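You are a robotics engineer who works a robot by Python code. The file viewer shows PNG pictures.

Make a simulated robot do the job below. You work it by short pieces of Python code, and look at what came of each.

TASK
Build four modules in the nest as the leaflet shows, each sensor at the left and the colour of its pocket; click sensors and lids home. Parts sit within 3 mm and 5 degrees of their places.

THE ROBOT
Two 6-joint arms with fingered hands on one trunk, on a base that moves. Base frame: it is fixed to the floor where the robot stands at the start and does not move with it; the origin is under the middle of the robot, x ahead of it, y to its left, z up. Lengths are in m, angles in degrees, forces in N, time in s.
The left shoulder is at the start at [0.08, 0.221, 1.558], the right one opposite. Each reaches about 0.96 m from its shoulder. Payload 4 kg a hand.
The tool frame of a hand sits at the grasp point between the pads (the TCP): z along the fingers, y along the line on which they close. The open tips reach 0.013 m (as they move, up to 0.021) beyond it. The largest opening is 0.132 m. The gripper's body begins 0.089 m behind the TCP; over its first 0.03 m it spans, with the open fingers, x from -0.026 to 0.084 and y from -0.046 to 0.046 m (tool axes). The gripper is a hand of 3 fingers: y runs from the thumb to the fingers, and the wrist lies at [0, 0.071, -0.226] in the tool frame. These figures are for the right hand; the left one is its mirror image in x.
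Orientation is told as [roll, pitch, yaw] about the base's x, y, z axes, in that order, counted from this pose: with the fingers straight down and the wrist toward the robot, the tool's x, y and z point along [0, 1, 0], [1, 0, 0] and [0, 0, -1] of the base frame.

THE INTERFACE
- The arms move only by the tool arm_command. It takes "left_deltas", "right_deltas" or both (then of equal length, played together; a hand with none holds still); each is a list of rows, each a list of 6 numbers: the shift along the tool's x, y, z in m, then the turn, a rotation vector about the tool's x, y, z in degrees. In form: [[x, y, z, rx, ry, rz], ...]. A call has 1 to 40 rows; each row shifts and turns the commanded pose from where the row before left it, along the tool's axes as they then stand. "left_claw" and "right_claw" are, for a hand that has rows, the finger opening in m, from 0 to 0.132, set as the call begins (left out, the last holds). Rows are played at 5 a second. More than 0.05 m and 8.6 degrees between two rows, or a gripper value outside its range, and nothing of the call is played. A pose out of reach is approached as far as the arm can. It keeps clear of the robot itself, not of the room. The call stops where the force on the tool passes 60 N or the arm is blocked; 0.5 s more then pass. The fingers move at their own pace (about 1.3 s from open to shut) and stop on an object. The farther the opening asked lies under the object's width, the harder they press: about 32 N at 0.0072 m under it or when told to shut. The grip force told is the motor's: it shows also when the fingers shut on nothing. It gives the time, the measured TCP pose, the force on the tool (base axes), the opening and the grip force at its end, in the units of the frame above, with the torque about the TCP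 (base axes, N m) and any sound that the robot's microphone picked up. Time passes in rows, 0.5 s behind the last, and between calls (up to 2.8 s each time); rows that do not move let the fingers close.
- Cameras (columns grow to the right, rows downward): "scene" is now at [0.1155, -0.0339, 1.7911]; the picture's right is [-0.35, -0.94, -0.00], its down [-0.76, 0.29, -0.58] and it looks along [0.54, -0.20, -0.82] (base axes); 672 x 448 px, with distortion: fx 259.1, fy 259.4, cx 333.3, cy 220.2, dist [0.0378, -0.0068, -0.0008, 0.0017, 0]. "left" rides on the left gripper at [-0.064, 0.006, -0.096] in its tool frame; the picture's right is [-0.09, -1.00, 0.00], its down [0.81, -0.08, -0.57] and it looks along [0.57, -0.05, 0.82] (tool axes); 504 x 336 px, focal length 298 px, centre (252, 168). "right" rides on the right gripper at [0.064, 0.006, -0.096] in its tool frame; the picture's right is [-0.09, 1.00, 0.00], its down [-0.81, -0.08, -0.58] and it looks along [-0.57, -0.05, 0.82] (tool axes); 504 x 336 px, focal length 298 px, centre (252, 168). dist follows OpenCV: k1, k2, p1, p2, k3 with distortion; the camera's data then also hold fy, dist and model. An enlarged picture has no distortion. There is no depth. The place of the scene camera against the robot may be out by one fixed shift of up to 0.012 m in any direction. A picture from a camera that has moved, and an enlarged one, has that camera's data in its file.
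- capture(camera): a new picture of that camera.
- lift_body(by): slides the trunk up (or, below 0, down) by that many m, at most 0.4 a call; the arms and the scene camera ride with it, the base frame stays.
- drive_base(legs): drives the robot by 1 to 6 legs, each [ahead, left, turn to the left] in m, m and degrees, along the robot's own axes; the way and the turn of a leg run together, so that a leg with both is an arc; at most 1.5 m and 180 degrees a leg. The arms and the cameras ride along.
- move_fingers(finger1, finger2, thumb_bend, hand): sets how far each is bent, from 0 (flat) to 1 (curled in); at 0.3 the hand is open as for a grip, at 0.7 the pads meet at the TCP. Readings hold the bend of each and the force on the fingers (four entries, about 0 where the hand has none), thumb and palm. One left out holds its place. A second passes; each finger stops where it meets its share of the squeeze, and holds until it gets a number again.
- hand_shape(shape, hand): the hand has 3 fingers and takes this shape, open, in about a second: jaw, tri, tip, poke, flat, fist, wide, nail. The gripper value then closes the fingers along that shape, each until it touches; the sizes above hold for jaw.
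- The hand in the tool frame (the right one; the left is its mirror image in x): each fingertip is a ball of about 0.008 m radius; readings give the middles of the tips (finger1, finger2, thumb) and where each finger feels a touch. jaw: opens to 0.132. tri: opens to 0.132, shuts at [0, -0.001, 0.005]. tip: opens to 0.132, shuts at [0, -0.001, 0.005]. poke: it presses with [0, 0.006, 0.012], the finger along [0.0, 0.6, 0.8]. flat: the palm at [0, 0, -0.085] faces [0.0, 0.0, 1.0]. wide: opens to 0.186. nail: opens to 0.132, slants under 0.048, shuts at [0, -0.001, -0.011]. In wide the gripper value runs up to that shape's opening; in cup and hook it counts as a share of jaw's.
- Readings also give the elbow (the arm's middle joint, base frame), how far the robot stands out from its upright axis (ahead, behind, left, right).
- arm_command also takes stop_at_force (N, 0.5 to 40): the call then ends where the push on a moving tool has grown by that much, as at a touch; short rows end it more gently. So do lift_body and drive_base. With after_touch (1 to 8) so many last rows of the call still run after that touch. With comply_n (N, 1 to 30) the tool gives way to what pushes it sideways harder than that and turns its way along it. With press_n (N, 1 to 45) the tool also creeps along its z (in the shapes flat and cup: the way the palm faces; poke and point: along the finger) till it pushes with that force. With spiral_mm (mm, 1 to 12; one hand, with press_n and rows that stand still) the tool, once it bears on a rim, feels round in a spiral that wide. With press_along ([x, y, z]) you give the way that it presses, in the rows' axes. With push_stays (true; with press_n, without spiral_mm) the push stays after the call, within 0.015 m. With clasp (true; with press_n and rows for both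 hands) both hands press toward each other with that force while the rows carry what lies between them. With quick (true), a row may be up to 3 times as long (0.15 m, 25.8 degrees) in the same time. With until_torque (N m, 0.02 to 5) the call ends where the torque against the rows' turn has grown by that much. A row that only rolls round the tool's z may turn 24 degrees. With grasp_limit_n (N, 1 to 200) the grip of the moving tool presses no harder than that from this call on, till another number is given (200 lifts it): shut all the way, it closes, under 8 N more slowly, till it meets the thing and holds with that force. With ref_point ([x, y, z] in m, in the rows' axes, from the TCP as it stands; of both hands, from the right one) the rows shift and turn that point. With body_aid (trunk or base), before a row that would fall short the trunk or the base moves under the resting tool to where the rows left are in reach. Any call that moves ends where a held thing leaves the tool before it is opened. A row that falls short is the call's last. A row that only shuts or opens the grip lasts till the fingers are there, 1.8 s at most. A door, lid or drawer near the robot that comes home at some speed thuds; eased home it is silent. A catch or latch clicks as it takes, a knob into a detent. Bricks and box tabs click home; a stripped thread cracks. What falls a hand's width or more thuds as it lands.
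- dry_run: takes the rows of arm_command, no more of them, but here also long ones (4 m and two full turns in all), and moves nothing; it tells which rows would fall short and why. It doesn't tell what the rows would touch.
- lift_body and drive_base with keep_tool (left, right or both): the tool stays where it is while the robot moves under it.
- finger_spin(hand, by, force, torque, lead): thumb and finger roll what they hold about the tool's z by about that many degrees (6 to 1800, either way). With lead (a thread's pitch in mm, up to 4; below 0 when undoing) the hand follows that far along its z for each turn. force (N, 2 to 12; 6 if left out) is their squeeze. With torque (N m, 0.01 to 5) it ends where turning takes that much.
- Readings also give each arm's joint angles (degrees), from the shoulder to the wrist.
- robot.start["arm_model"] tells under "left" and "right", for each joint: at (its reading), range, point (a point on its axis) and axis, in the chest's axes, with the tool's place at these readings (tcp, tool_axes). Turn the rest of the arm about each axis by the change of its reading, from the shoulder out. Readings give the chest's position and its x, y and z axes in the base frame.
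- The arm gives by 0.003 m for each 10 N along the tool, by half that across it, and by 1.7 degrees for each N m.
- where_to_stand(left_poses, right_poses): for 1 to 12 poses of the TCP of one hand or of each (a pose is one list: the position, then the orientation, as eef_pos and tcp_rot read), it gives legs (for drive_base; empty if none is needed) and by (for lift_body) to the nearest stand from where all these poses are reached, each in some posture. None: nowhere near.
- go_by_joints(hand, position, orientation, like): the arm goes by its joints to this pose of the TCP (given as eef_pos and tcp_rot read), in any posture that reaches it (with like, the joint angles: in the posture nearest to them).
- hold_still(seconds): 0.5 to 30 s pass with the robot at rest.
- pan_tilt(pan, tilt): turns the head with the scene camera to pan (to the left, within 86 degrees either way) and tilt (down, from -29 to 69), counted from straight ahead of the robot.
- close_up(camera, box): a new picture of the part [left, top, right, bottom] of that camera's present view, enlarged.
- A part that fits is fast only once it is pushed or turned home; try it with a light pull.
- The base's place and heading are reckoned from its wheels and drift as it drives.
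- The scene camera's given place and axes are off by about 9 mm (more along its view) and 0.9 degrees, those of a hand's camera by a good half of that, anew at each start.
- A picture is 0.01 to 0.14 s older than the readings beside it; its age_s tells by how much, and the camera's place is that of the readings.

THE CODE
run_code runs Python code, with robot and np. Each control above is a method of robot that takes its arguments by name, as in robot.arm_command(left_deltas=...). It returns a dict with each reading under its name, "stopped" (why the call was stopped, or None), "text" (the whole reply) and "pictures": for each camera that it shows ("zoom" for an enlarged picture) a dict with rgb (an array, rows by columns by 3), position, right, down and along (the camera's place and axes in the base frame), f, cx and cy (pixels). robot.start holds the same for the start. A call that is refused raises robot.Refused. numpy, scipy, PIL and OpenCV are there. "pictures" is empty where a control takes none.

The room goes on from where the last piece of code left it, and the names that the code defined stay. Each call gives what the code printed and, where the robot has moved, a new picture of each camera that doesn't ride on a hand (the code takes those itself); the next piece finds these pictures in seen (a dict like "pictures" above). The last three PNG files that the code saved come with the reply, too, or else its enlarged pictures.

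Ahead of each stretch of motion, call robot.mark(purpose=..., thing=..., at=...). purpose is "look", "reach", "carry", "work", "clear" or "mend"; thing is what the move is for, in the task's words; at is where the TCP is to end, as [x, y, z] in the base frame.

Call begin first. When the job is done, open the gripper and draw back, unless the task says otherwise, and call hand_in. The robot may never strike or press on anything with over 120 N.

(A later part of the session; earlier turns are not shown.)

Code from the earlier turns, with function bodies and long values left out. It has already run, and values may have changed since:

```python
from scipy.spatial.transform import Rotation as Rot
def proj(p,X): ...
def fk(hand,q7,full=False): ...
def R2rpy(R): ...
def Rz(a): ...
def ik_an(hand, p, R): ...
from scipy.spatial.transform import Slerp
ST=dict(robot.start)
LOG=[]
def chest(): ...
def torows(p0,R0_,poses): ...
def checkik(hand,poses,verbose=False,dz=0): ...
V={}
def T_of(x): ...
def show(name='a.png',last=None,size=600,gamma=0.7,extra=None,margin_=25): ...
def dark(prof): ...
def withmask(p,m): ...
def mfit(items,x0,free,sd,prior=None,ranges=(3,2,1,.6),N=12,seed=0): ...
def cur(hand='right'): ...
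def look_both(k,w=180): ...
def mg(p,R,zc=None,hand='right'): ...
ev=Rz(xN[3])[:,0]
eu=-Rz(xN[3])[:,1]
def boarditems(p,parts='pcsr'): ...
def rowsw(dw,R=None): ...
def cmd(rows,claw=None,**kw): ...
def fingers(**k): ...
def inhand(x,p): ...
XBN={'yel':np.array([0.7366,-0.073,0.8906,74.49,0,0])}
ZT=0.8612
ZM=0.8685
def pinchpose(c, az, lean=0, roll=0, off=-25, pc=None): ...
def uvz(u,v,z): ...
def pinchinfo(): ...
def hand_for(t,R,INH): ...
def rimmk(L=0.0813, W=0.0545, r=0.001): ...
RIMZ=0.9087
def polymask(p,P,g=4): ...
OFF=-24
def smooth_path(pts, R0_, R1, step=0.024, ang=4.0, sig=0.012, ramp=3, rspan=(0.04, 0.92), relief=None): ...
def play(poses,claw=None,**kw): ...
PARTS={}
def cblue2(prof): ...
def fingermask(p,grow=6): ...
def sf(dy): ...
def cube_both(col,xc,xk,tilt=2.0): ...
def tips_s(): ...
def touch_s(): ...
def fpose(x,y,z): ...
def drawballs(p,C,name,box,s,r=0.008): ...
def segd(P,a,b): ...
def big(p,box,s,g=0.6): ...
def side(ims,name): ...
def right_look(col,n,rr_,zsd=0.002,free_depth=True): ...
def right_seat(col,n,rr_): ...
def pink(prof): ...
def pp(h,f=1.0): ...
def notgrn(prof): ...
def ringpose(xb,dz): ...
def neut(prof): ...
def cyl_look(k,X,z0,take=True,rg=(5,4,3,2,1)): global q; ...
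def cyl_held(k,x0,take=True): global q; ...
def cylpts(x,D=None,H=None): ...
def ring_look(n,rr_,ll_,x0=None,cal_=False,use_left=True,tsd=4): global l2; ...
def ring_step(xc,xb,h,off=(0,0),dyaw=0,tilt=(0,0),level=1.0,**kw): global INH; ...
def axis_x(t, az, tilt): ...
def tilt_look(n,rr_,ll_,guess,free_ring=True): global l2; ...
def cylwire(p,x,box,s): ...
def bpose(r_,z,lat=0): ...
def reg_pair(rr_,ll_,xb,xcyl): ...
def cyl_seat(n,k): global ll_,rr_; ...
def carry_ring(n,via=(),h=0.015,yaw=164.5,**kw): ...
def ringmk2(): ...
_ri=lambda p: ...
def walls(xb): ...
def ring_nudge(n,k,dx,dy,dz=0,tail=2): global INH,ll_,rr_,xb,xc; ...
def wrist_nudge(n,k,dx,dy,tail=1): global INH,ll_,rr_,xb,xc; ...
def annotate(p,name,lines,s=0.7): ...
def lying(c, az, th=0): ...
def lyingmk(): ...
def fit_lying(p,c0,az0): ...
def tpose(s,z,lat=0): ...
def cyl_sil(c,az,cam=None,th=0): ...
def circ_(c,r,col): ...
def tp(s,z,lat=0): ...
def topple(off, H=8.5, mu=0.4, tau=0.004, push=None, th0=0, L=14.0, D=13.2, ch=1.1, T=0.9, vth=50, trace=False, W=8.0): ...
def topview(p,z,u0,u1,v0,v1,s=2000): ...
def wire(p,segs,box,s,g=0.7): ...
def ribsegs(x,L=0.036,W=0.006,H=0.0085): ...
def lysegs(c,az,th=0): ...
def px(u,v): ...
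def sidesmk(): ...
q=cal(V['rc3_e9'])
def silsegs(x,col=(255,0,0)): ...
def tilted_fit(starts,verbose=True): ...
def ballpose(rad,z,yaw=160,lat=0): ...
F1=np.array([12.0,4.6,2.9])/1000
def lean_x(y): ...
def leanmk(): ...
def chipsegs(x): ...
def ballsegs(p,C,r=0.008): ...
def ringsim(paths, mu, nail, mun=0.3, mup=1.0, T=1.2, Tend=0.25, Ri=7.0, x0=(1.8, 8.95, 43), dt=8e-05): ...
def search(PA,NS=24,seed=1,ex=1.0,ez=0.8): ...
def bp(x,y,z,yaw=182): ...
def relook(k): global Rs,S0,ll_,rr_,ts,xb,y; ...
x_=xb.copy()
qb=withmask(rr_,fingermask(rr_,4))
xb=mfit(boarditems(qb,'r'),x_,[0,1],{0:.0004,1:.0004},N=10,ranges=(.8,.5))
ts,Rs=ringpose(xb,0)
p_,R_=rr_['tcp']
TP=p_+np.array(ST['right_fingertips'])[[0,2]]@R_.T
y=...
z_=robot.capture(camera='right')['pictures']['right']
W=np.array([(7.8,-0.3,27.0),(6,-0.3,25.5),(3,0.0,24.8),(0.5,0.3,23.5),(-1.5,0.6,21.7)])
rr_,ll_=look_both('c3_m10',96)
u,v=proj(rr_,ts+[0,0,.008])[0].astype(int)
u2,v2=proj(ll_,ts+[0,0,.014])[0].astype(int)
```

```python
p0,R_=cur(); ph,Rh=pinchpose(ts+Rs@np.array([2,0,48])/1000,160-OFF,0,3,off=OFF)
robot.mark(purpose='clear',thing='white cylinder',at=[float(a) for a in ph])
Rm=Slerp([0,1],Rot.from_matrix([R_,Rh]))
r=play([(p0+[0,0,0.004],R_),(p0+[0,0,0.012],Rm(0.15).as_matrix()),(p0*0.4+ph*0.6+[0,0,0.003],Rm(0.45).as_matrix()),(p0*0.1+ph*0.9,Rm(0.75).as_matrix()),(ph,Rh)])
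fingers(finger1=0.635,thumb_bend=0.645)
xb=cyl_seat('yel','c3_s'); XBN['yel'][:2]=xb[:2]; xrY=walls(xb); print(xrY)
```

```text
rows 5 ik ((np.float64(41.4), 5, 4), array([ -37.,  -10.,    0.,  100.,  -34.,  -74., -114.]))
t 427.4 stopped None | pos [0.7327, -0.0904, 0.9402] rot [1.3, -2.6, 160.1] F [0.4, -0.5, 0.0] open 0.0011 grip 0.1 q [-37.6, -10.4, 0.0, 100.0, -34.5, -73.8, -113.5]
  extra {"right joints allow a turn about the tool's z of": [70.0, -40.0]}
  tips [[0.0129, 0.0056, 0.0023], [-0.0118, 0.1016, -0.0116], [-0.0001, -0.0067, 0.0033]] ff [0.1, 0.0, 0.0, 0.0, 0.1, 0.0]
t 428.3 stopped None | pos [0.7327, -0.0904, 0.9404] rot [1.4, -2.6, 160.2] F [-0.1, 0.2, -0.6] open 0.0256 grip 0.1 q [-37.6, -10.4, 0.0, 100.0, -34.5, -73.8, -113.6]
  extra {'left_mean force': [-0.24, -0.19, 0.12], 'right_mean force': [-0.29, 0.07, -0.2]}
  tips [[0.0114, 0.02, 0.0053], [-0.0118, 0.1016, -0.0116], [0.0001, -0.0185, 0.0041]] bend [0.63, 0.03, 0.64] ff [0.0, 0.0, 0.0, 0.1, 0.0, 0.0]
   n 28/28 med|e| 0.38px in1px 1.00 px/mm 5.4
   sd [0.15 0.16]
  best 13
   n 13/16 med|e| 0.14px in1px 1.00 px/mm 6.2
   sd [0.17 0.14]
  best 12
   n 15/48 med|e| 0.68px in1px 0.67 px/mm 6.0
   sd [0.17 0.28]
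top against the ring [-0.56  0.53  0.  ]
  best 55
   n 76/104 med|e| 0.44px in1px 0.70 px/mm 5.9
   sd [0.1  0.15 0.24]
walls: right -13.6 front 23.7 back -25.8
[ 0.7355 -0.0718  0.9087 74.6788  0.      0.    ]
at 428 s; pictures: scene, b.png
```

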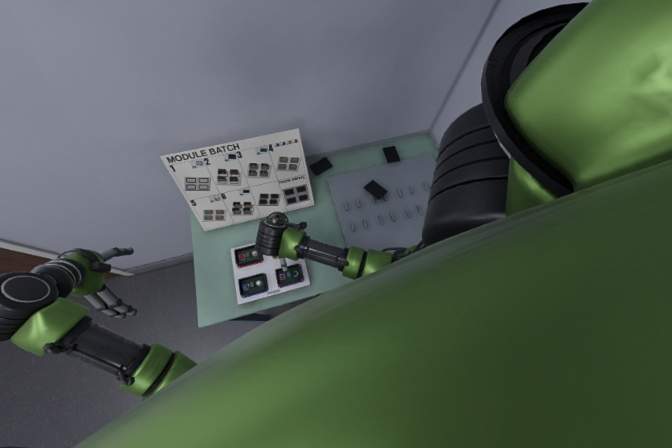

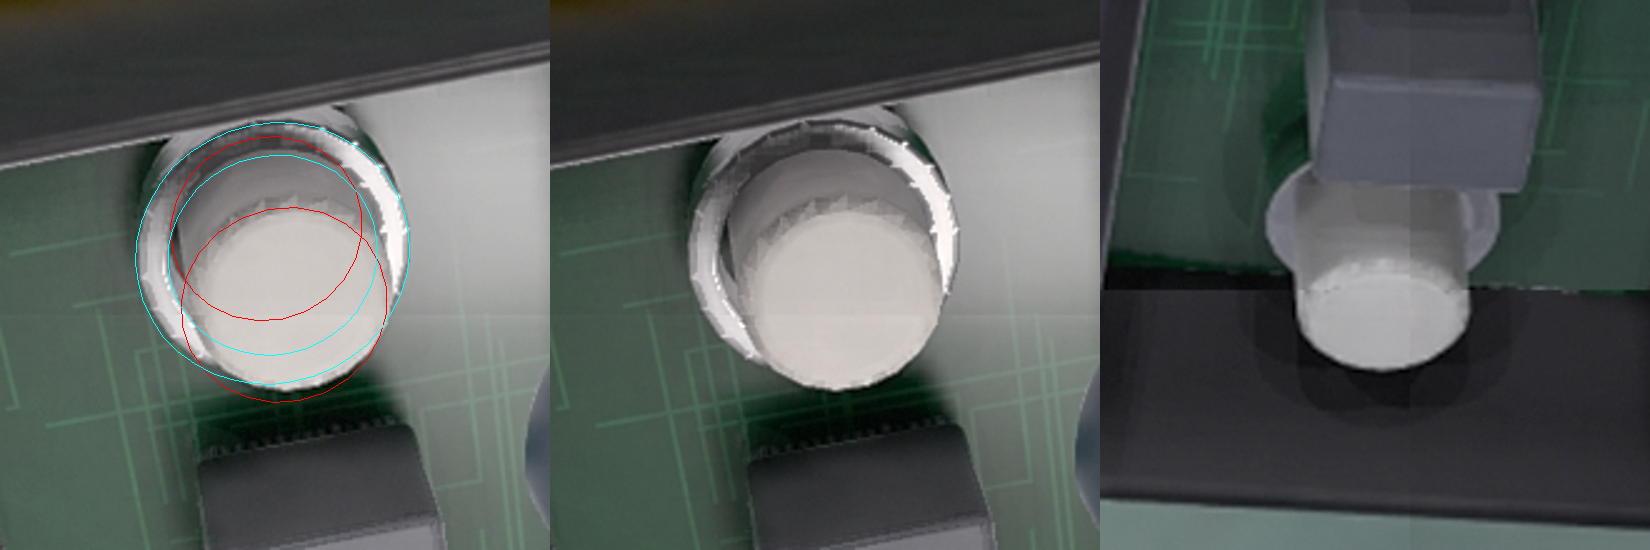

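```python
HS=[((0.064,y_,-0.104),0.022) for y_ in (-0.02,0.03)]+[((0,y_,z_),0.03) for y_ in (-0.016,0.016) for z_ in (-0.105,-0.13)]+[((0,0.035,-0.17),0.045),((0,0.0707,-0.2256),0.062),
    ((-0.012,0.1016,-0.0116),0.010),((-0.012,0.07,-0.045),0.013),((0,-0.04,-0.02),0.013),((0,-0.05,-0.05),0.016),((0,-0.019,0.005),0.010),((0.012,0.04,-0.015),0.013),((0.012,0.05,-0.045),0.014)]
def clear(p,R,HS=HS,zc=None):
    c,A=chest()
    if zc: c=np.r_[c[:2],zc]
    q_,D=ik_an('right',A.T@(p-c),A.T@R); P=np.array([p+R@np.array(a) for a,_ in HS]); r=np.array([b for _,b in HS])
    if q_ is not None:
        J=c+fk('right',q_,True)[2]@A.T; P=np.vstack([P,J[3],(J[3]+P[7])/2]); r=np.r_[r,0.07,0.05]
    dr=P@ev+0.61-r; db=1.10-P@eu-r
    return f'right wall {dr.min()*1000:.0f}({dr.argmin()}) back wall {db.min()*1000:.0f}({db.argmin()}) {mg(p,R,zc)}'
xs=PARTS['c4'].copy()
for az in (10,20,30,45):
    for lean in (-10,-14,-18):
        pG,RG=pinchpose(np.r_[xs[:2],ZT+0.0123],az,lean,3,off=OFF); print(az,lean,clear(pG,RG),'| hover',mg(pG+[0,0,0.05],RG))
tsP,_=ringpose(XBN['pur'],0.0105+0.0123)
for lean in (-10,-14,-18):
    for yaw in (150,157,164): pG,RG=pinchpose(tsP,yaw-OFF,lean,-1,off=OFF); print('place',lean,yaw,mg(pG,RG),mg(pG+[0,0,0.03],RG))
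```

```text
10 -10 right wall -5(7) back wall 192(8) 25(j3,el27) | hover 21(j5,el50)
10 -14 right wall 9(8) back wall 193(8) 33(j5,el37) | hover 22(j5,el55)
10 -18 right wall 11(8) back wall 194(8) 34(j5,el43) | hover 24(j5,el59)
20 -10 right wall 2(7) back wall 192(8) 31(j3,el33) | hover 25(j5,el53)
20 -14 right wall 7(11) back wall 193(8) 37(j5,el41) | hover 27(j5,el58)
20 -18 right wall 8(10) back wall 194(8) 38(j0,el47) | hover 29(j5,el62)
30 -10 right wall -6(11) back wall 194(8) 36(j3,el38) | hover 30(j5,el56)
30 -14 right wall -3(11) back wall 195(8) 37(j0,el45) | hover 32(j5,el60)
30 -18 right wall -1(11) back wall 197(8) 37(j0,el50) | hover 34(j5,el64)
45 -10 right wall -19(11) back wall 203(8) 37(j0,el44) | hover 37(j0,el59)
45 -14 right wall -18(11) back wall 204(8) 36(j0,el49) | hover 36(j0,el64)
45 -18 right wall -16(11) back wall 206(8) 35(j0,el53) | hover 35(j0,el67)
place -10 150 38(j5,el104) 34(j5,el109)
place -10 157 43(j3,el104) 37(j3,el110)
place -10 164 42(j3,el105) 36(j3,el111)
place -14 150 42(j3,el105) 36(j3,el111)
place -14 157 41(j3,el106) 36(j3,el111)
place -14 164 41(j3,el106) 35(j3,el112)
place -18 150 41(j3,el106) 35(j3,el112)
place -18 157 41(j3,el106) 35(j3,el112)
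place -18 164 40(j1,el107) 35(j3,el112)
at 428 s; pictures: none, as the robot has not moved
```

```python
az,lean=15,-14
pG,RG=pinchpose(np.r_[xs[:2],ZT+0.0123],az,lean,3,off=OFF); print(clear(pG,RG),R2rpy(RG))
p0,R_=cur(); ph=pG+ev*0.008+[0,0,0.022]
pts=[p0,np.r_[p0[:2]-ev[:2]*0.05,0.948],np.r_[0.675,-0.35,0.948],np.r_[(pG+ev*0.12)[:2],0.945],ph+ev*0.02+[0,0,0.02],ph]
poses=smooth_path(pts,R_,RG,step=0.04,ang=7.5,sig=0.016,ramp=2,rspan=(0.02,0.85)); print(len(poses),checkik('right',poses))
for p,R in poses[::3]+[poses[-1]]: print(np.round([p@eu,p@ev,p[2]],3),R2rpy(R).round(0),clear(p,R))
print(robot.dry_run(right_deltas=torows(p0,R_,poses))['text'])
```

```text
right wall 11(10) back wall 193(8) 35(j5,el39) [-11.6293  -8.3995  -8.5116]
28 ((np.float64(12.9), 5, 23), array([ 69.,  24.,   0.,  50., -32., -86., -46.]))
[0.73  0.098 0.943] [  1.  -3. 160.] right wall 365(15) back wall 302(11) 42(j5,el101)
[0.734 0.004 0.948] [ -0.  -1. 141.] right wall 327(15) back wall 304(11) 38(j3,el109)
[ 0.738 -0.071  0.948] [ -3.   1. 119.] right wall 328(15) back wall 313(11) 35(j3,el112)
[ 0.742 -0.137  0.948] [-5.  1. 97.] right wall 352(15) back wall 327(11) 34(j5,el112)
[ 0.751 -0.199  0.948] [-8.  0. 75.] right wall 346(11) back wall 318(7) 31(j5,el111)
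[ 0.762 -0.26   0.947] [-10.  -1.  53.] right wall 290(11) back wall 281(8) 26(j5,el107)
[ 0.774 -0.326  0.946] [-12.  -4.  31.] right wall 237(11) back wall 240(8) 20(j5,el102)
[ 0.787 -0.401  0.946] [-12.  -6.   9.] right wall 180(11) back wall 208(8) 15(j5,el92)
[ 0.798 -0.506  0.934] [-12.  -8.  -9.] right wall 89(10) back wall 193(8) 16(j5,el73)
[ 0.798 -0.577  0.901] [-12.  -8.  -9.] right wall 19(10) back wall 193(8) 29(j5,el50)
[ 0.798 -0.577  0.901] [-12.  -8.  -9.] right wall 19(10) back wall 193(8) 29(j5,el50)
every row is in reach
right fingertips at the last pose, as now bent (base frame): [[0.634, -0.76, 0.896], [0.707, -0.792, 0.929], [0.594, -0.766, 0.894]]
at 428 s; pictures: scene
```

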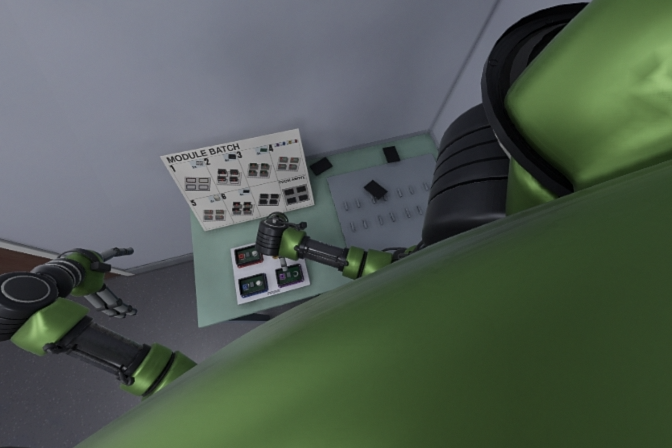

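```python
robot.mark(purpose='reach',thing='white cylinder',at=[float(a) for a in pG])
r=play(poses)
xs=cyl_look('c4_h',xs,ZT); print(xs[:3]@eu,xs[:3]@ev)
annotate(q,'b.png',[(uvz(0.6,-0.59,ZT),uvz(1.0,-0.59,ZT),(255,0,0)),(uvz(0.6,-0.551,ZM),uvz(1.0,-0.551,ZM),(255,255,0))])
```

```text
rows 28 ik ((np.float64(12.9), 5, 23), array([ 69.,  24.,   0.,  50., -32., -86., -46.]))
t 434.5 stopped None | pos [0.6127, -0.7676, 0.9005] rot [-11.5, -8.3, -8.9] F [0.3, 0.5, 0.0] open 0.0256 grip 0.1 q [69.4, 22.8, 0.0, 52.4, -31.5, -86.8, -46.3]
  extra {"right joints allow a turn about the tool's z of": [230.0, -100.0]}
  tips [[0.0114, 0.02, 0.0053], [-0.0118, 0.1016, -0.0116], [0.0001, -0.0185, 0.0041]] ff [0.0, 0.1, 0.1, 0.1, 0.0, 0.1]
  best 47
   n 48/48 med|e| 0.31px in1px 0.98 px/mm 6.5
   sd [0.17 0.27]
   n 48/48 med|e| 0.12px in1px 0.98 px/mm 6.5
   sd [0.07 0.12]
[ 0.6183 -0.7716  0.8612  0.      0.      0.    ] pinch centre (along,across,up) [ 0.6  8.  34.2] by size [ 0.6  8.2 34.5]
0.8011649893141283 -0.5794905972958242
at 434 s; pictures: scene, a.png, b.png
```

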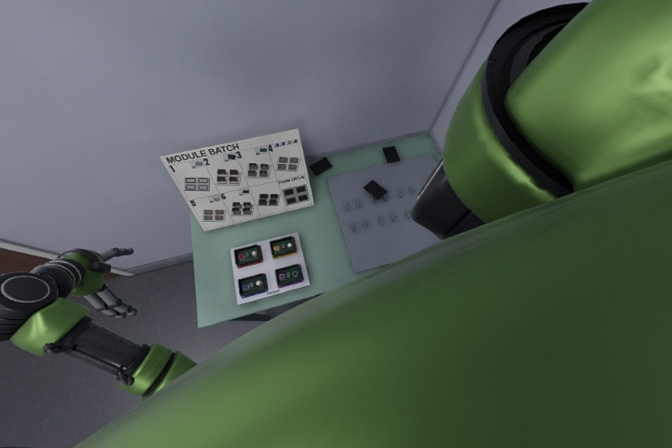

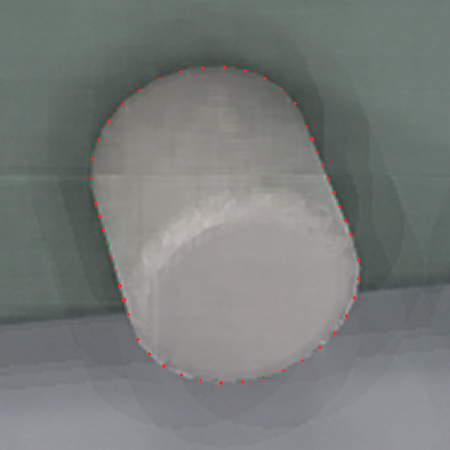

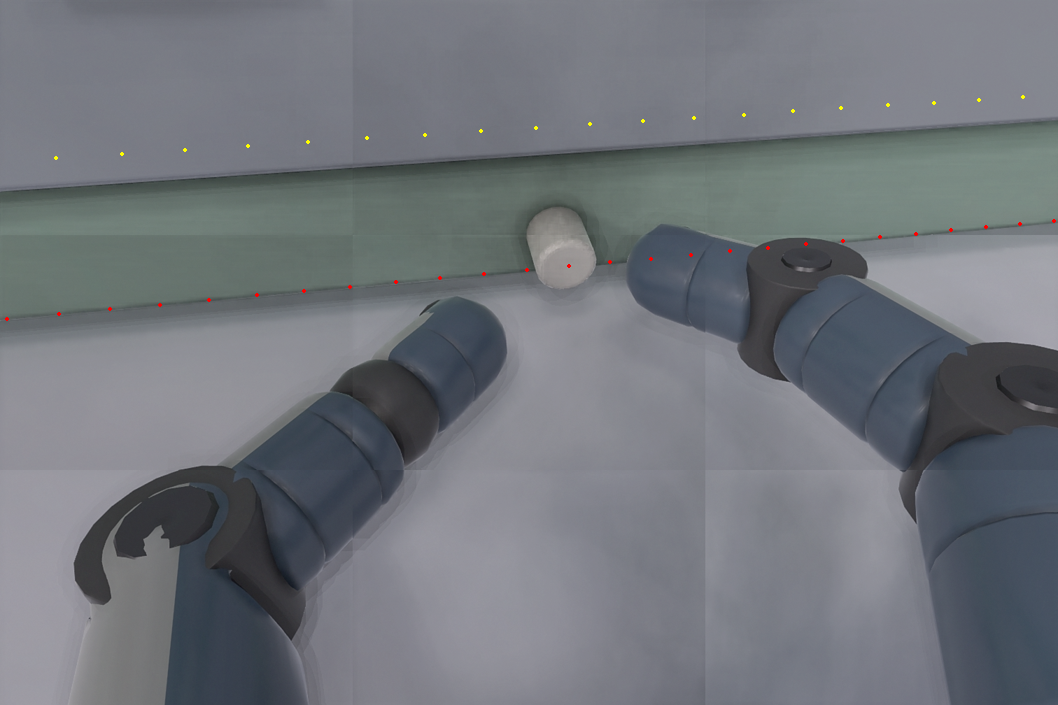

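```python
xt=xs.copy(); xt[:3]+=Rz(az)@np.array([0,-0.0004,0])
pG,RG=pinchpose(np.r_[xt[:2],ZT+0.0122],az,lean,3,off=OFF); p0,R_=cur()
poses=[(p0*0.35+pG*0.65+[0,0,0.009],RG),(pG+[0,0,0.009],RG),(pG+[0,0,0.003],RG),(pG,RG)]
r=play(poses,grasp_limit_n=5)
xs=cyl_look('c4_d',xs,ZT,rg=(2,1.5,1)); print(r['right_finger forces'])
```

```text
rows 4 ik ((np.float64(30.5), 5, 0), array([ 69.,  28.,   0.,  39., -32., -80., -42.]))
t 436.6 stopped None | pos [0.6139, -0.7764, 0.8788] rot [-11.6, -8.3, -8.9] F [0.0, -0.1, 1.2] open 0.0253 grip 0.3 q [69.7, 27.2, 0.0, 41.3, -32.0, -81.0, -42.9]
  extra {'right_touch': [None, None, [0.0051, -0.02, 0.0151]], "right joints allow a turn about the tool's z of": [230.0, -100.0]}
  tips [[0.0114, 0.02, 0.0053], [-0.0118, 0.1016, -0.0116], [0.0004, -0.0189, 0.0053]] ff [0.1, 0.0, 0.1, 0.0, 1.6, 0.1]
  best 39
   n 48/48 med|e| 0.64px in1px 0.75 px/mm 7.6
   sd [0.18 0.3 ]
   n 46/48 med|e| 0.34px in1px 1.00 px/mm 7.6
   sd [0.07 0.13]
[ 0.6189 -0.7727  0.8612  0.      0.      0.    ] pinch centre (along,across,up) [-0.7 -0.4 13.2] by size [-0.8 -0.8 12.8]
[0.1, 0.0, 0.1, 0.0, 1.6, 0.1]
at 437 s; pictures: scene, a.png
```

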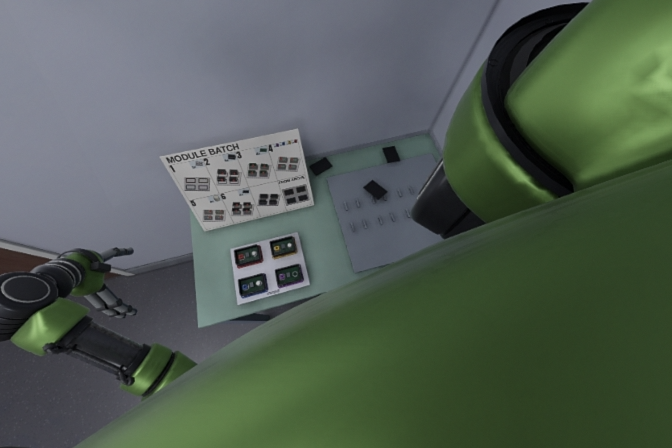

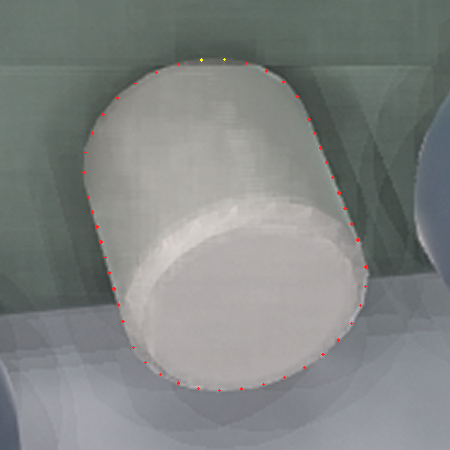

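```python
fingers(finger1=0.655,thumb_bend=0.675)
r=cmd(rowsw([Rz(az)@np.array([0.5,0,-0.8])/1000])+[[0.]*6]); print(r['right_finger forces'],LOG[-1].get('right_touch'))
xs=cyl_look('c4_d2',xs,ZT,rg=(1.5,1)); p_,R_=cur(); S0=(xs[:3],Rz(az)); print(tips_s())
```

```text
t 437.5 stopped None | pos [0.614, -0.7767, 0.8786] rot [-11.5, -8.3, -8.9] F [-0.4, 0.8, -0.1] open 0.0181 grip 0.0 q [69.7, 27.1, 0.0, 41.3, -32.0, -81.0, -42.9]
  extra {'left_mean force': [0.01, 0.01, 0.02], 'right_mean force': [-0.11, -0.07, 0.3]}
  tips [[0.0122, 0.0168, 0.0065], [-0.0118, 0.1016, -0.0116], [-0.0003, -0.0136, 0.004]] bend [0.64, 0.03, 0.67] ff [0.0, 0.0, 0.1, 0.0, 0.0, 0.0]
t 438.1 stopped None | pos [0.6132, -0.7757, 0.8773] rot [-11.5, -8.3, -8.9] F [-0.3, 0.0, -0.6] open 0.0184 grip 0.1 q [69.6, 27.1, 0.0, 41.3, -32.0, -81.0, -42.8]
  extra {"right joints allow a turn about the tool's z of": [230.0, -100.0]}
  tips [[0.0122, 0.0168, 0.0065], [-0.0118, 0.1016, -0.0116], [-0.0003, -0.0136, 0.004]] ff [0.0, 0.1, 0.0, 0.0, 0.0, 0.0]
[0.0, 0.1, 0.0, 0.0, 0.0, 0.0] None
  best 40
   n 48/48 med|e| 0.50px in1px 0.77 px/mm 7.7
   sd [0.18 0.29]
   n 46/48 med|e| 0.15px in1px 0.96 px/mm 7.7
   sd [0.07 0.12]
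[ 0.6184 -0.7715  0.8612  0.      0.      0.    ] pinch centre (along,across,up) [-0.1 -0.5 11.8] by size [-0.  -0.4 12. ]
[[ 15.8  -1.   11.3]
 [-17.1   0.7  11.8]]
at 438 s; pictures: scene, a.png
```

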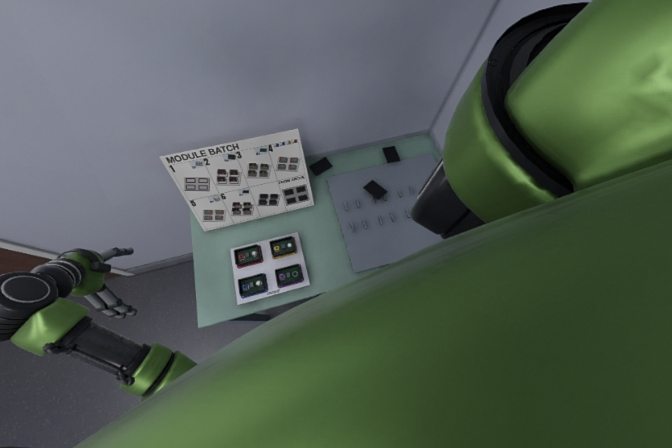

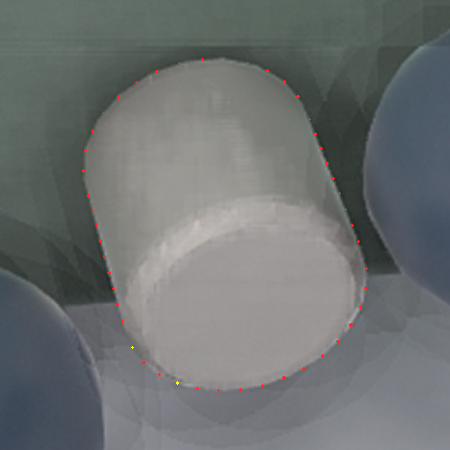

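```python
fingers(finger1=0.715,thumb_bend=0.695); pinchinfo()
x0=xs.copy(); x0[3]=az-90; x=cyl_held('c4_held',x0); print(touch_s())
```

```text
t 439.3 stopped None | pos [0.6135, -0.776, 0.8772] rot [-11.5, -8.3, -8.9] F [-0.6, 0.7, 0.5] open 0.0119 grip 1.9 q [69.6, 27.2, 0.0, 41.1, -32.0, -80.9, -42.8]
  extra {'left_mean force': [0.16, -0.06, -0.12], 'right_mean force': [0.02, -0.33, -0.05], 'right_touch': [[0.0084, 0.008, 0.006], None, [0.0039, -0.0039, 0.0043]]}
  tips [[0.0121, 0.0139, 0.0062], [-0.0118, 0.1016, -0.0116], [0.0001, -0.0112, 0.005]] bend [0.66, 0.03, 0.7] ff [2.2, 0.2, 0.0, 0.0, 2.2, 0.1]
D 27.8 ff 2.2,2.2 contacts below the tips 0.1 -1.1
  best 25
   n 34/48 med|e| 0.43px in1px 0.74 px/mm 7.7
   sd [0.26 0.31]
  best 31
   n 32/48 med|e| 0.12px in1px 0.94 px/mm 7.7
   sd [0.16 0.28 1.97 2.63]
[  0.6181  -0.7719   0.8612 -75.      -0.6669  -0.456 ] pinch centre [ 0.5 -0.5 11.7] by size [ 0.5 -0.3 11.9] [-0.5  0. ] tips [[13.7, 0.2, 11.1], [-14.2, -0.0, 11.0]]
[array([ 6.4, -1. , 11.2]), None, array([-6.4,  0.2, 12. ])]
at 439 s; pictures: scene, a.png
```

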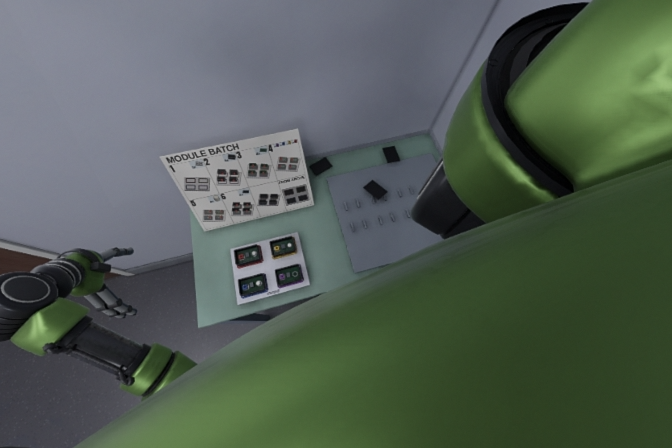

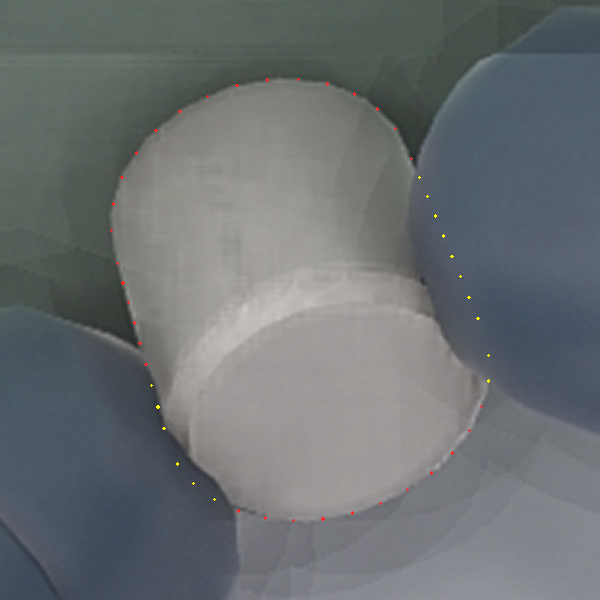

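```python
xh=np.r_[x[:4],0,0]; INH=inhand(xh,q); p0,R_=cur()
tsP,_=ringpose(XBN['pur'],0.016); dy=157-R2rpy(R_)[2]; pt,Rt=hand_for(tsP,Rz(xh[3]+dy),INH); print(dy,R2rpy(Rt),mg(pt,Rt))
pts=[p0,p0+[0,0,0.022]+ev*0.003,np.r_[(p0+ev*0.05)[:2],0.915],np.r_[uvz(0.74,-0.25,0)[:2],0.92],np.r_[(pt-ev*0.09)[:2],0.944],np.r_[pt[:2],0.944],pt]
poses=smooth_path(pts,R_,Rt,step=0.03,ang=6.5,sig=0.009,ramp=3,rspan=(0.12,0.92)); print(len(poses),checkik('right',poses))
for p,R in poses[::3]+[poses[-1]]: print(np.round([p@eu,p@ev,p[2]],3),R2rpy(R).round(0),clear(p,R))
print(robot.dry_run(right_deltas=torows(p0,R_,poses)[:40])['text'])
```

```text
165.8949247657472 [-11.5715  -8.3036 157.    ] 41(j3,el106)
35 ((np.float64(19.4), 5, 4), array([-49., -22.,   0., 106., -31., -69., -92.]))
[ 0.799 -0.584  0.883] [-12.  -8.  -9.] right wall 12(10) back wall 192(8) 34(j5,el41)
[ 0.798 -0.53   0.915] [-12.  -8.  -9.] right wall 66(10) back wall 193(8) 21(j5,el65)
[ 0.78  -0.444  0.917] [-12.  -8.   4.] right wall 140(11) back wall 214(8) 21(j5,el83)
[ 0.765 -0.372  0.918] [-12.  -8.  23.] right wall 194(11) back wall 242(8) 27(j5,el95)
[ 0.753 -0.31   0.919] [-12.  -8.  42.] right wall 241(11) back wall 277(8) 34(j5,el102)
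[ 0.74  -0.253  0.92 ] [-12.  -8.  61.] right wall 288(11) back wall 318(8) 40(j3,el107)
[ 0.72  -0.201  0.924] [-12.  -8.  80.] right wall 336(11) back wall 367(10) 35(j1,el112)
[ 0.697 -0.148  0.929] [-12.  -8.  99.] right wall 375(0) back wall 372(11) 30(j1,el115)
[ 0.674 -0.092  0.934] [-12.  -8. 118.] right wall 314(15) back wall 378(11) 28(j1,el117)
[ 0.648 -0.029  0.94 ] [-12.  -8. 137.] right wall 254(15) back wall 391(11) 29(j1,el117)
[0.628 0.052 0.944] [-12.  -8. 155.] right wall 256(15) back wall 402(11) 32(j3,el115)
[0.628 0.109 0.926] [-12.  -8. 157.] right wall 296(15) back wall 401(11) 40(j3,el107)
[0.628 0.109 0.922] [-12.  -8. 157.] right wall 296(15) back wall 401(11) 41(j3,el106)
right hand would fall short: row 17, 18, 19, 20, 21, 22, 23, 24, 25 (row 17: the arm would meet the robot's body; short by 0.016 m and 5.0 degrees; another posture of the arm reaches the last pose; with body_aid the robot looks for a place from which the rows are in reach)
right fingertips at the last pose, as now bent (base frame): [[0.61, -0.065, 0.912], [0.54, -0.015, 0.946], [0.637, -0.064, 0.912]]
at 439 s; pictures: scene
```

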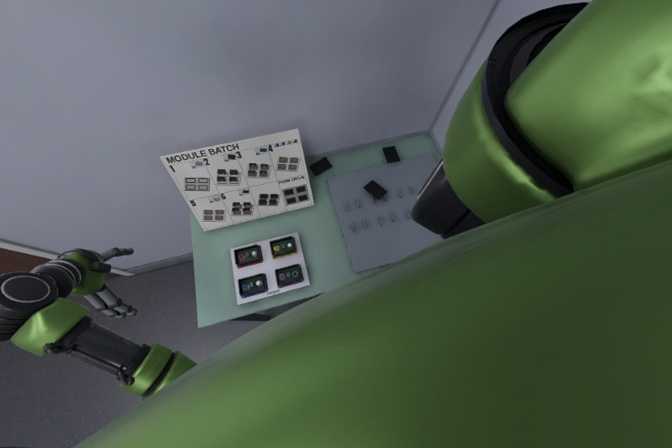

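```python
for via,rsp in ([[(0.795,-0.25),(0.745,-0.06)],(0.12,0.92)],[[(0.80,-0.22),(0.755,-0.04)],(0.12,0.92)],[[(0.80,-0.22),(0.755,-0.04)],(0.25,0.93)],[[(0.81,-0.18),(0.77,-0.03)],(0.25,0.93)]):
    pts=[p0,p0+[0,0,0.022]+ev*0.003,np.r_[(p0+ev*0.05)[:2],0.915],uvz(*via[0],0.922),uvz(*via[1],0.94),np.r_[pt[:2],0.945],pt]
    poses=smooth_path(pts,R_,Rt,step=0.03,ang=6.8,sig=0.010,ramp=3,rspan=rsp); t=robot.dry_run(right_deltas=torows(p0,R_,poses)[:40])['text']; print(via,rsp,len(poses),checkik('right',poses),t[:140])
    if 'fall short' not in t and len(poses)<=40: break
```

```text
[(0.795, -0.25), (0.745, -0.06)] (0.12, 0.92) 34 ((np.float64(19.1), 5, 4), array([-49., -22.,   0., 106., -31., -69., -92.])) every row is in reach
right fingertips at the last pose, as now bent (base frame): [[0.611, -0.065, 0.912], [0.542, -0.014, 0.945], [0.639,
at 439 s; pictures: scene
```

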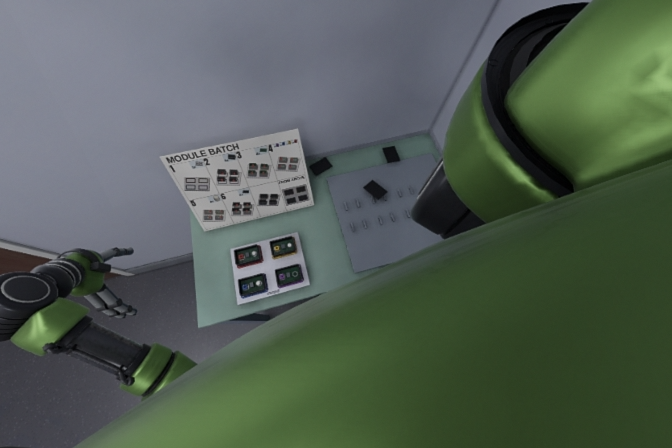

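```python
robot.mark(purpose='carry',thing='white cylinder',at=[float(a) for a in pt])
r=play(poses); pinchinfo()
rr_,ll_=look_both('c4_i1',96); xb,xc=ring_look('pur',rr_,ll_); walls(xb)
```

```text
rows 34 ik ((np.float64(19.1), 5, 4), array([-49., -22.,   0., 106., -31., -69., -92.]))
t 447.3 stopped None | pos [0.629, -0.0599, 0.9179] rot [-11.3, -8.3, 157.1] F [0.5, 0.0, -1.0] open 0.0122 grip 1.5 q [-50.5, -22.3, 0.0, 105.7, -31.2, -69.3, -89.9]
  extra {'right_touch': [[0.0089, 0.0072, 0.0054], None, [0.0025, -0.0047, 0.0049]], "right joints allow a turn about the tool's z of": [80.0, -50.0]}
  tips [[0.0121, 0.0127, 0.0061], [-0.0118, 0.1016, -0.0116], [0.0003, -0.012, 0.0031]] ff [1.7, 0.1, 0.0, 0.0, 1.6, 0.0]
D 27.5 ff 1.7,1.6 contacts below the tips -0.0 1.0
  best 28
   n 30/48 med|e| 0.15px in1px 0.93 px/mm 7.7
   sd [0.11 0.12]
   n 33/42 med|e| 0.54px in1px 0.67 px/mm 7.2
   sd [0.11 0.21]
ring moved [-0.75  0.11  0.  ] expected (array([ 0.48,  4.32, 12.63]), array([0. , 0.3])) right only (array([ 0.52,  3.13, 12.63]), array([0. , 0.3]))
   n 17/42 med|e| 0.62px in1px 0.94 px/mm 5.9
   sd [0.22 0.56]
   n 20/42 med|e| 0.53px in1px 0.95 px/mm 5.9
   sd [0.17 0.4 ]
left sees it at [-0.6   0.93  0.  ]
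   n 26/48 med|e| 0.22px in1px 0.96 px/mm 6.0
   sd [0.16 0.18]
crossed (array([ 0.52,  3.13, 12.62]), array([0. , 0.3])) miss [0.   0.11 0.01]
  best 54
   n 30/48 med|e| 0.27px in1px 0.93 px/mm 7.7
   n 27/48 med|e| 0.33px in1px 0.96 px/mm 6.0
   sd [0.17 0.28 0.09 1.93 2.63]
BOTH (array([ 0.44,  3.12, 12.63]), array([0.4, 1.2])) middle [ 0.58  3.07 19.27]
tips [[-4.1, 16.1, 23.7], [4.3, -10.1, 25.3]]
  best 50
   n 65/104 med|e| 0.48px in1px 0.69 px/mm 6.7
   sd [0.12 0.19 0.24]
walls: right -16.3 front 23.6 back -25.9
at 447 s; pictures: scene, a.png
```

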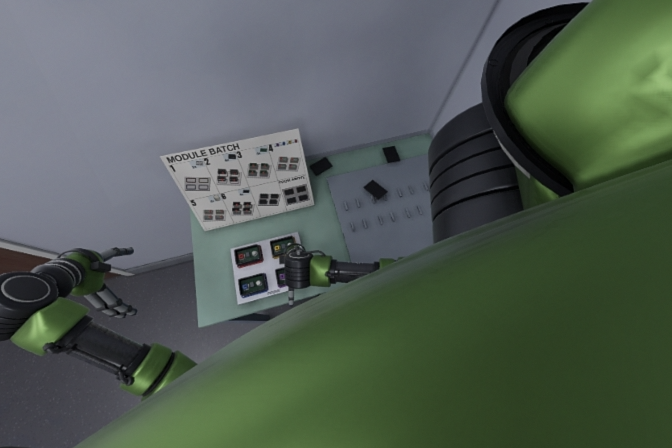

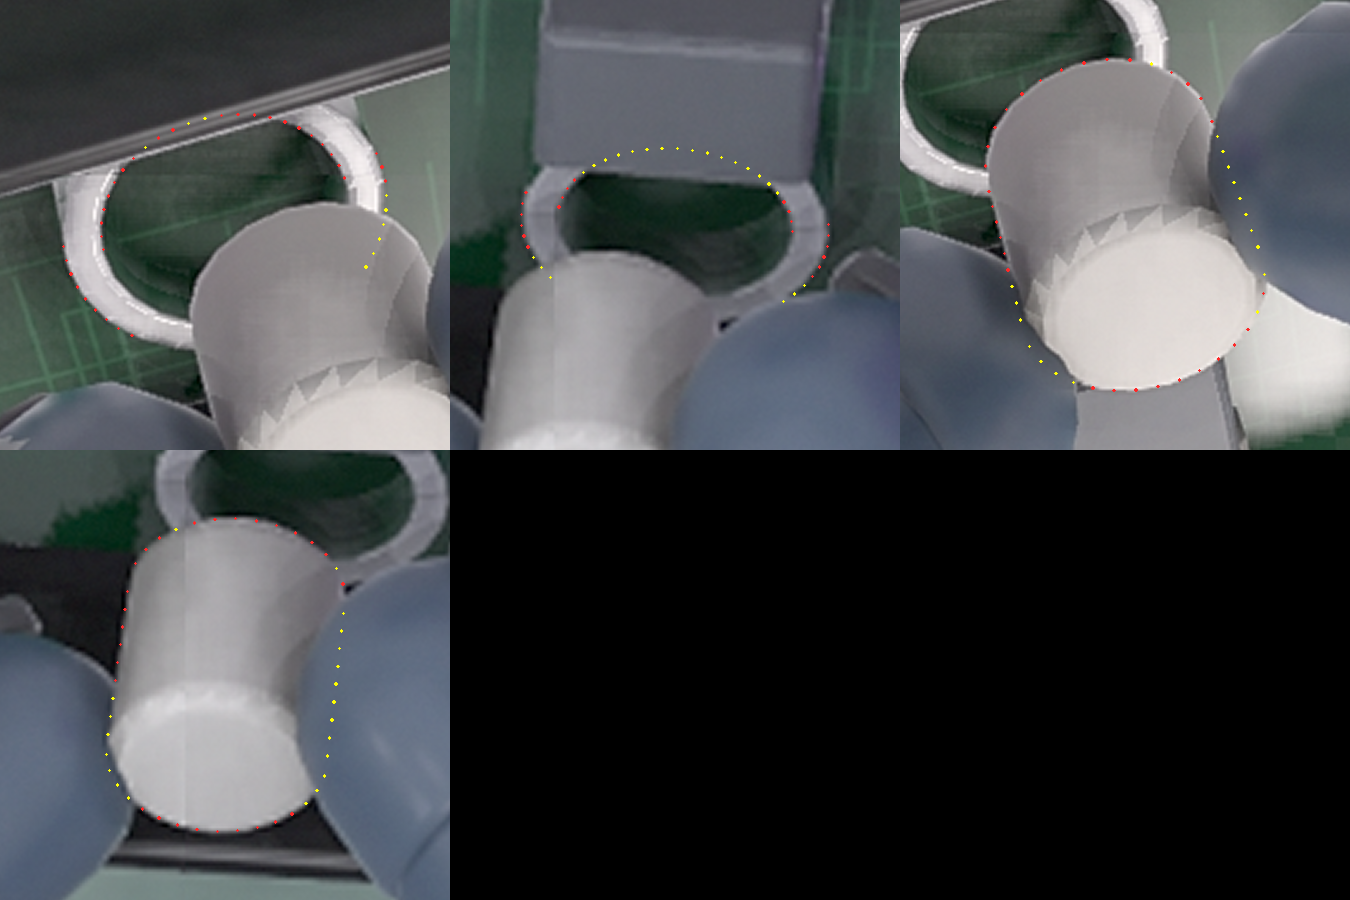

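```python
def rimfit(p,x0):
    m=withmask(p,fingermask(p,5)); return mfit([(m,rimmk(),dark)],x0,[0,1,3],{0:.001,1:.001},prior={3:(74.58,.7)},N=6,ranges=(1.5,1,.6))
def ring_masked(p,xr,xb0,xc_):
    t,R=T_of(xr); wall=np.array([[-0.0378,-0.03,0],[-0.0378,0.03,0],[-0.06,0.03,0],[-0.06,-0.03,0]])@R.T+t
    m=withmask(p,fingermask(p,4)|polymask(p,wall,4)|polymask(p,cylpts(xc_),4))
    return mfit(boarditems(m,'r'),xb0,[0,1],{0:.0005,1:.0005},N=8,ranges=(1,.6,.4))
xrP=rimfit(rr_,np.r_[xb[:2]+Rz(74.58)[:2,:2]@[-0.0012,-0.0011],RIMZ,74.58,0,0]); print(xrP)
xb1=ring_masked(rr_,xrP,xb,xc); ts,Rs=ringpose(xb1,0); print('ring against the first fit',(xb1[:3]-xb[:3])@Rs*1000,'ring against the rim',(ts-xrP[:3])@Rz(xrP[3])*1000); show('a.png',size=600)
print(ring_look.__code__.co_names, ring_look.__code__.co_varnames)
```

```text
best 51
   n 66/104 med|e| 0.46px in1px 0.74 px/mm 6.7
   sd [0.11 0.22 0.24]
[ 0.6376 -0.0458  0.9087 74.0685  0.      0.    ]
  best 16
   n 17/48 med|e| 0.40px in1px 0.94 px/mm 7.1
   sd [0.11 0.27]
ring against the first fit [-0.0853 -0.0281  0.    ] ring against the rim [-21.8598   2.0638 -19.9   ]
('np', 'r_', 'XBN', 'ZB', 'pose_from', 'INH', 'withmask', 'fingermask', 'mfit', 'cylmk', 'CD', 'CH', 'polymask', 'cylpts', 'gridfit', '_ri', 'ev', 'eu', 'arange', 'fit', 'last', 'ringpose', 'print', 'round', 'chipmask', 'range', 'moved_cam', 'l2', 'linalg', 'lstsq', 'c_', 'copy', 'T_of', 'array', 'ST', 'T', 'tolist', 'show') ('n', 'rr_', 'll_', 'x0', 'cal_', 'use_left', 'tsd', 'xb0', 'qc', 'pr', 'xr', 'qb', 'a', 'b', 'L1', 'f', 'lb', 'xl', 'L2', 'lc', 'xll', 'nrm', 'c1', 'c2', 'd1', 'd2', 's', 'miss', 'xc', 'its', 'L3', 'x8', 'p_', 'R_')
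at 447 s; pictures: a.png
```

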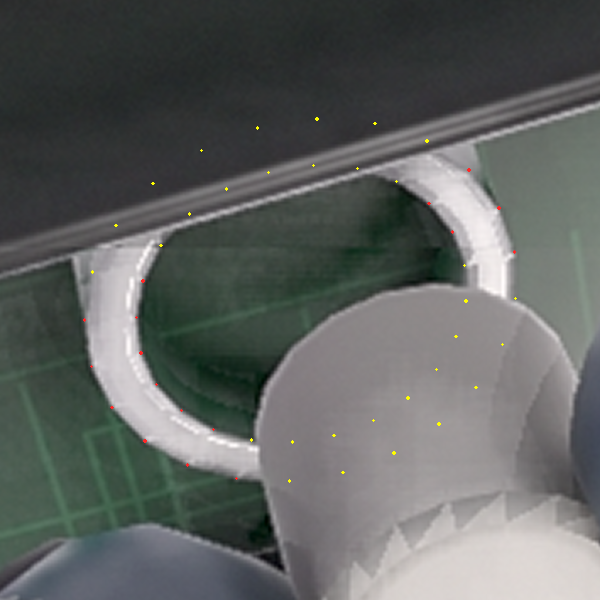

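```python
RR_OFF=Rz(74.58).T@(ts-xrP[:3]); xb=xb1; XBN['pur'][:2]=xb[:2]
r=ring_step(xc,xb,0.0112,(0,0.0003),9,tilt=(0,0),grasp_limit_n=1.2); pinchinfo(); print(LOG[-1].get('right_touch'))
rr_,ll_=look_both('c4_i2',96); xb,xc=ring_look('pur',rr_,ll_)
def cross_check():
    global xrP
    xr=rimfit(rr_,xrP); t2=xr[:3]+Rz(74.58)@RR_OFF; x1=ring_masked(rr_,xr,xb,xc); Rs=Rz(xb[3])
    print('ring by the rim',((t2-ringpose(xb,0)[0])@Rs*1000).round(2),'masked fit',((x1[:3]-xb[:3])@Rs*1000).round(2)); xrP=xr
cross_check()
```

```text
move [-0.68 -2.01 -1.32]
Traceback (most recent call last):
  File "code352", line 2, in <module>
    r=ring_step(xc,xb,0.0112,(0,0.0003),9,tilt=(0,0),grasp_limit_n=1.2); pinchinfo(); print(LOG[-1].get('right_touch'))
  File "code242", line 8, in ring_step
    return cmd(torows(p0,R_,[(mid,Rt),(pt,Rt)] if p0[2]-pt[2]>0.002 else [(pt,Rt)]),**kw)
  File "code77", line 8, in cmd
    r=upd(robot.arm_command(**a,**kw)); print('  tips',r['right_fingertips'],'ff',r['right_finger forces']); return r
          ~~~~~~~~~~~~~~~~~^^^^^^^^^^
Refused: row 1 steps farther than a row can; nothing moved
at 447 s; pictures: scene
```

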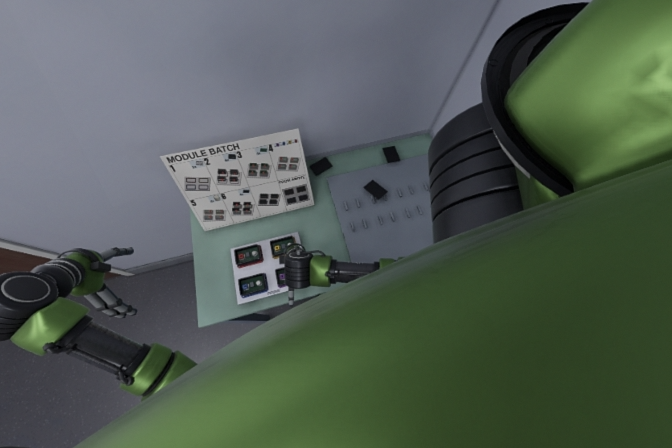

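```python
def ring_step(xc,xb,h,off=(0,0),dyaw=0,tilt=(0,0),level=1.0,**kw):
    global INH
    INH=inhand(xc,rr_); ts,Rs=ringpose(xb,h); ts=ts+Rs@np.r_[off,0]
    Rt=Rot.from_rotvec(Rs@np.radians(np.r_[tilt,0])).as_matrix()@T_of(np.r_[0,0,0,xc[3]+dyaw,xc[4:6]*(1-level)])[1]
    pt,Rt=hand_for(ts,Rt,INH); p0,R_=cur(); Rm=Slerp([0,1],Rot.from_matrix([R_,Rt])); print('move',np.round((pt-p0)@Rs*1000,2))
    P=[(np.r_[(p0+(pt-p0)*a)[:2],p0[2]+(pt[2]-p0[2])*b],Rm(a).as_matrix()) for a,b in ((0.5,0.1),(0.9,0.5),(1,1))]
    return cmd(torows(p0,R_,P),**kw)
r=ring_step(xc,xb,0.0112,(0,0.0003),9,tilt=(0,0),grasp_limit_n=1.2); pinchinfo(); print(LOG[-1].get('right_touch'))
rr_,ll_=look_both('c4_i2',96); xb,xc=ring_look('pur',rr_,ll_)
def cross_check():
    global xrP
    xr=rimfit(rr_,xrP); t2=xr[:3]+Rz(74.58)@RR_OFF; x1=ring_masked(rr_,xr,xb,xc); Rs=Rz(xb[3])
    print('ring by the rim',((t2-ringpose(xb,0)[0])@Rs*1000).round(2),'masked fit',((x1[:3]-xb[:3])@Rs*1000).round(2)); xrP=xr
cross_check()
```

```text
move [-0.68 -2.01 -1.32]
t 448.4 stopped None | pos [0.6304, -0.0627, 0.9167] rot [-12.7, -7.7, 166.1] F [0.3, 0.0, 0.4] open 0.0121 grip 1.5 q [-47.9, -23.7, 0.0, 106.2, -28.7, -61.6, -99.6]
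  extra {'right_touch': [[0.0081, 0.0069, 0.0047], None, [0.003, -0.005, 0.005]], "right joints allow a turn about the tool's z of": [90.0, -40.0]}
  tips [[0.0121, 0.0127, 0.0061], [-0.0118, 0.1016, -0.0116], [0.0, -0.0118, 0.0046]] ff [1.3, 0.1, 0.0, 0.0, 1.3, 0.1]
D 27.4 ff 1.3,1.3 contacts below the tips -1.0 -0.0
[[0.0081, 0.0069, 0.0047], None, [0.003, -0.005, 0.005]]
  best 25
   n 26/48 med|e| 0.27px in1px 0.85 px/mm 7.7
   sd [0.13 0.13]
   n 30/42 med|e| 0.42px in1px 0.77 px/mm 7.1
   sd [0.11 0.22]
ring moved [ 0.59 -0.03  0.  ] expected (array([-0.86,  0.18, 12.12]), array([-0.2, -0.1])) right only (array([-1.11,  0.52, 12.12]), array([-0.2, -0.1]))
   n 16/42 med|e| 0.57px in1px 0.94 px/mm 5.9
   sd [0.16 0.57]
   n 17/42 med|e| 0.54px in1px 0.88 px/mm 5.9
   sd [0.13 0.47]
left sees it at [-0.95  1.03  0.  ]
   n 27/48 med|e| 0.31px in1px 0.96 px/mm 6.0
   sd [0.17 0.18]
crossed (array([-0.68,  0.61, 11.65]), array([-0.2, -0.1])) miss [-0.01  0.11  0.01]
  best 51
   n 24/48 med|e| 0.41px in1px 0.96 px/mm 7.7
   n 27/48 med|e| 0.17px in1px 1.00 px/mm 6.0
   sd [0.22 0.31 0.09 2.46 2.75]
BOTH (array([-0.81,  0.6 , 11.66]), array([0.8, 1.2])) middle [-0.68  0.52 18.31]
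tips [[-7.6, 12.4, 22.9], [5.3, -11.8, 23.7]]
  best 54
   n 67/104 med|e| 0.41px in1px 0.82 px/mm 6.6
   sd [0.12 0.23 0.23]
  best 13
   n 14/48 med|e| 0.39px in1px 0.93 px/mm 7.1
   sd [0.13 0.32]
ring by the rim [0.31 0.04 0.  ] masked fit [ 0.01 -0.02  0.  ]
at 448 s; pictures: scene, a.png
```

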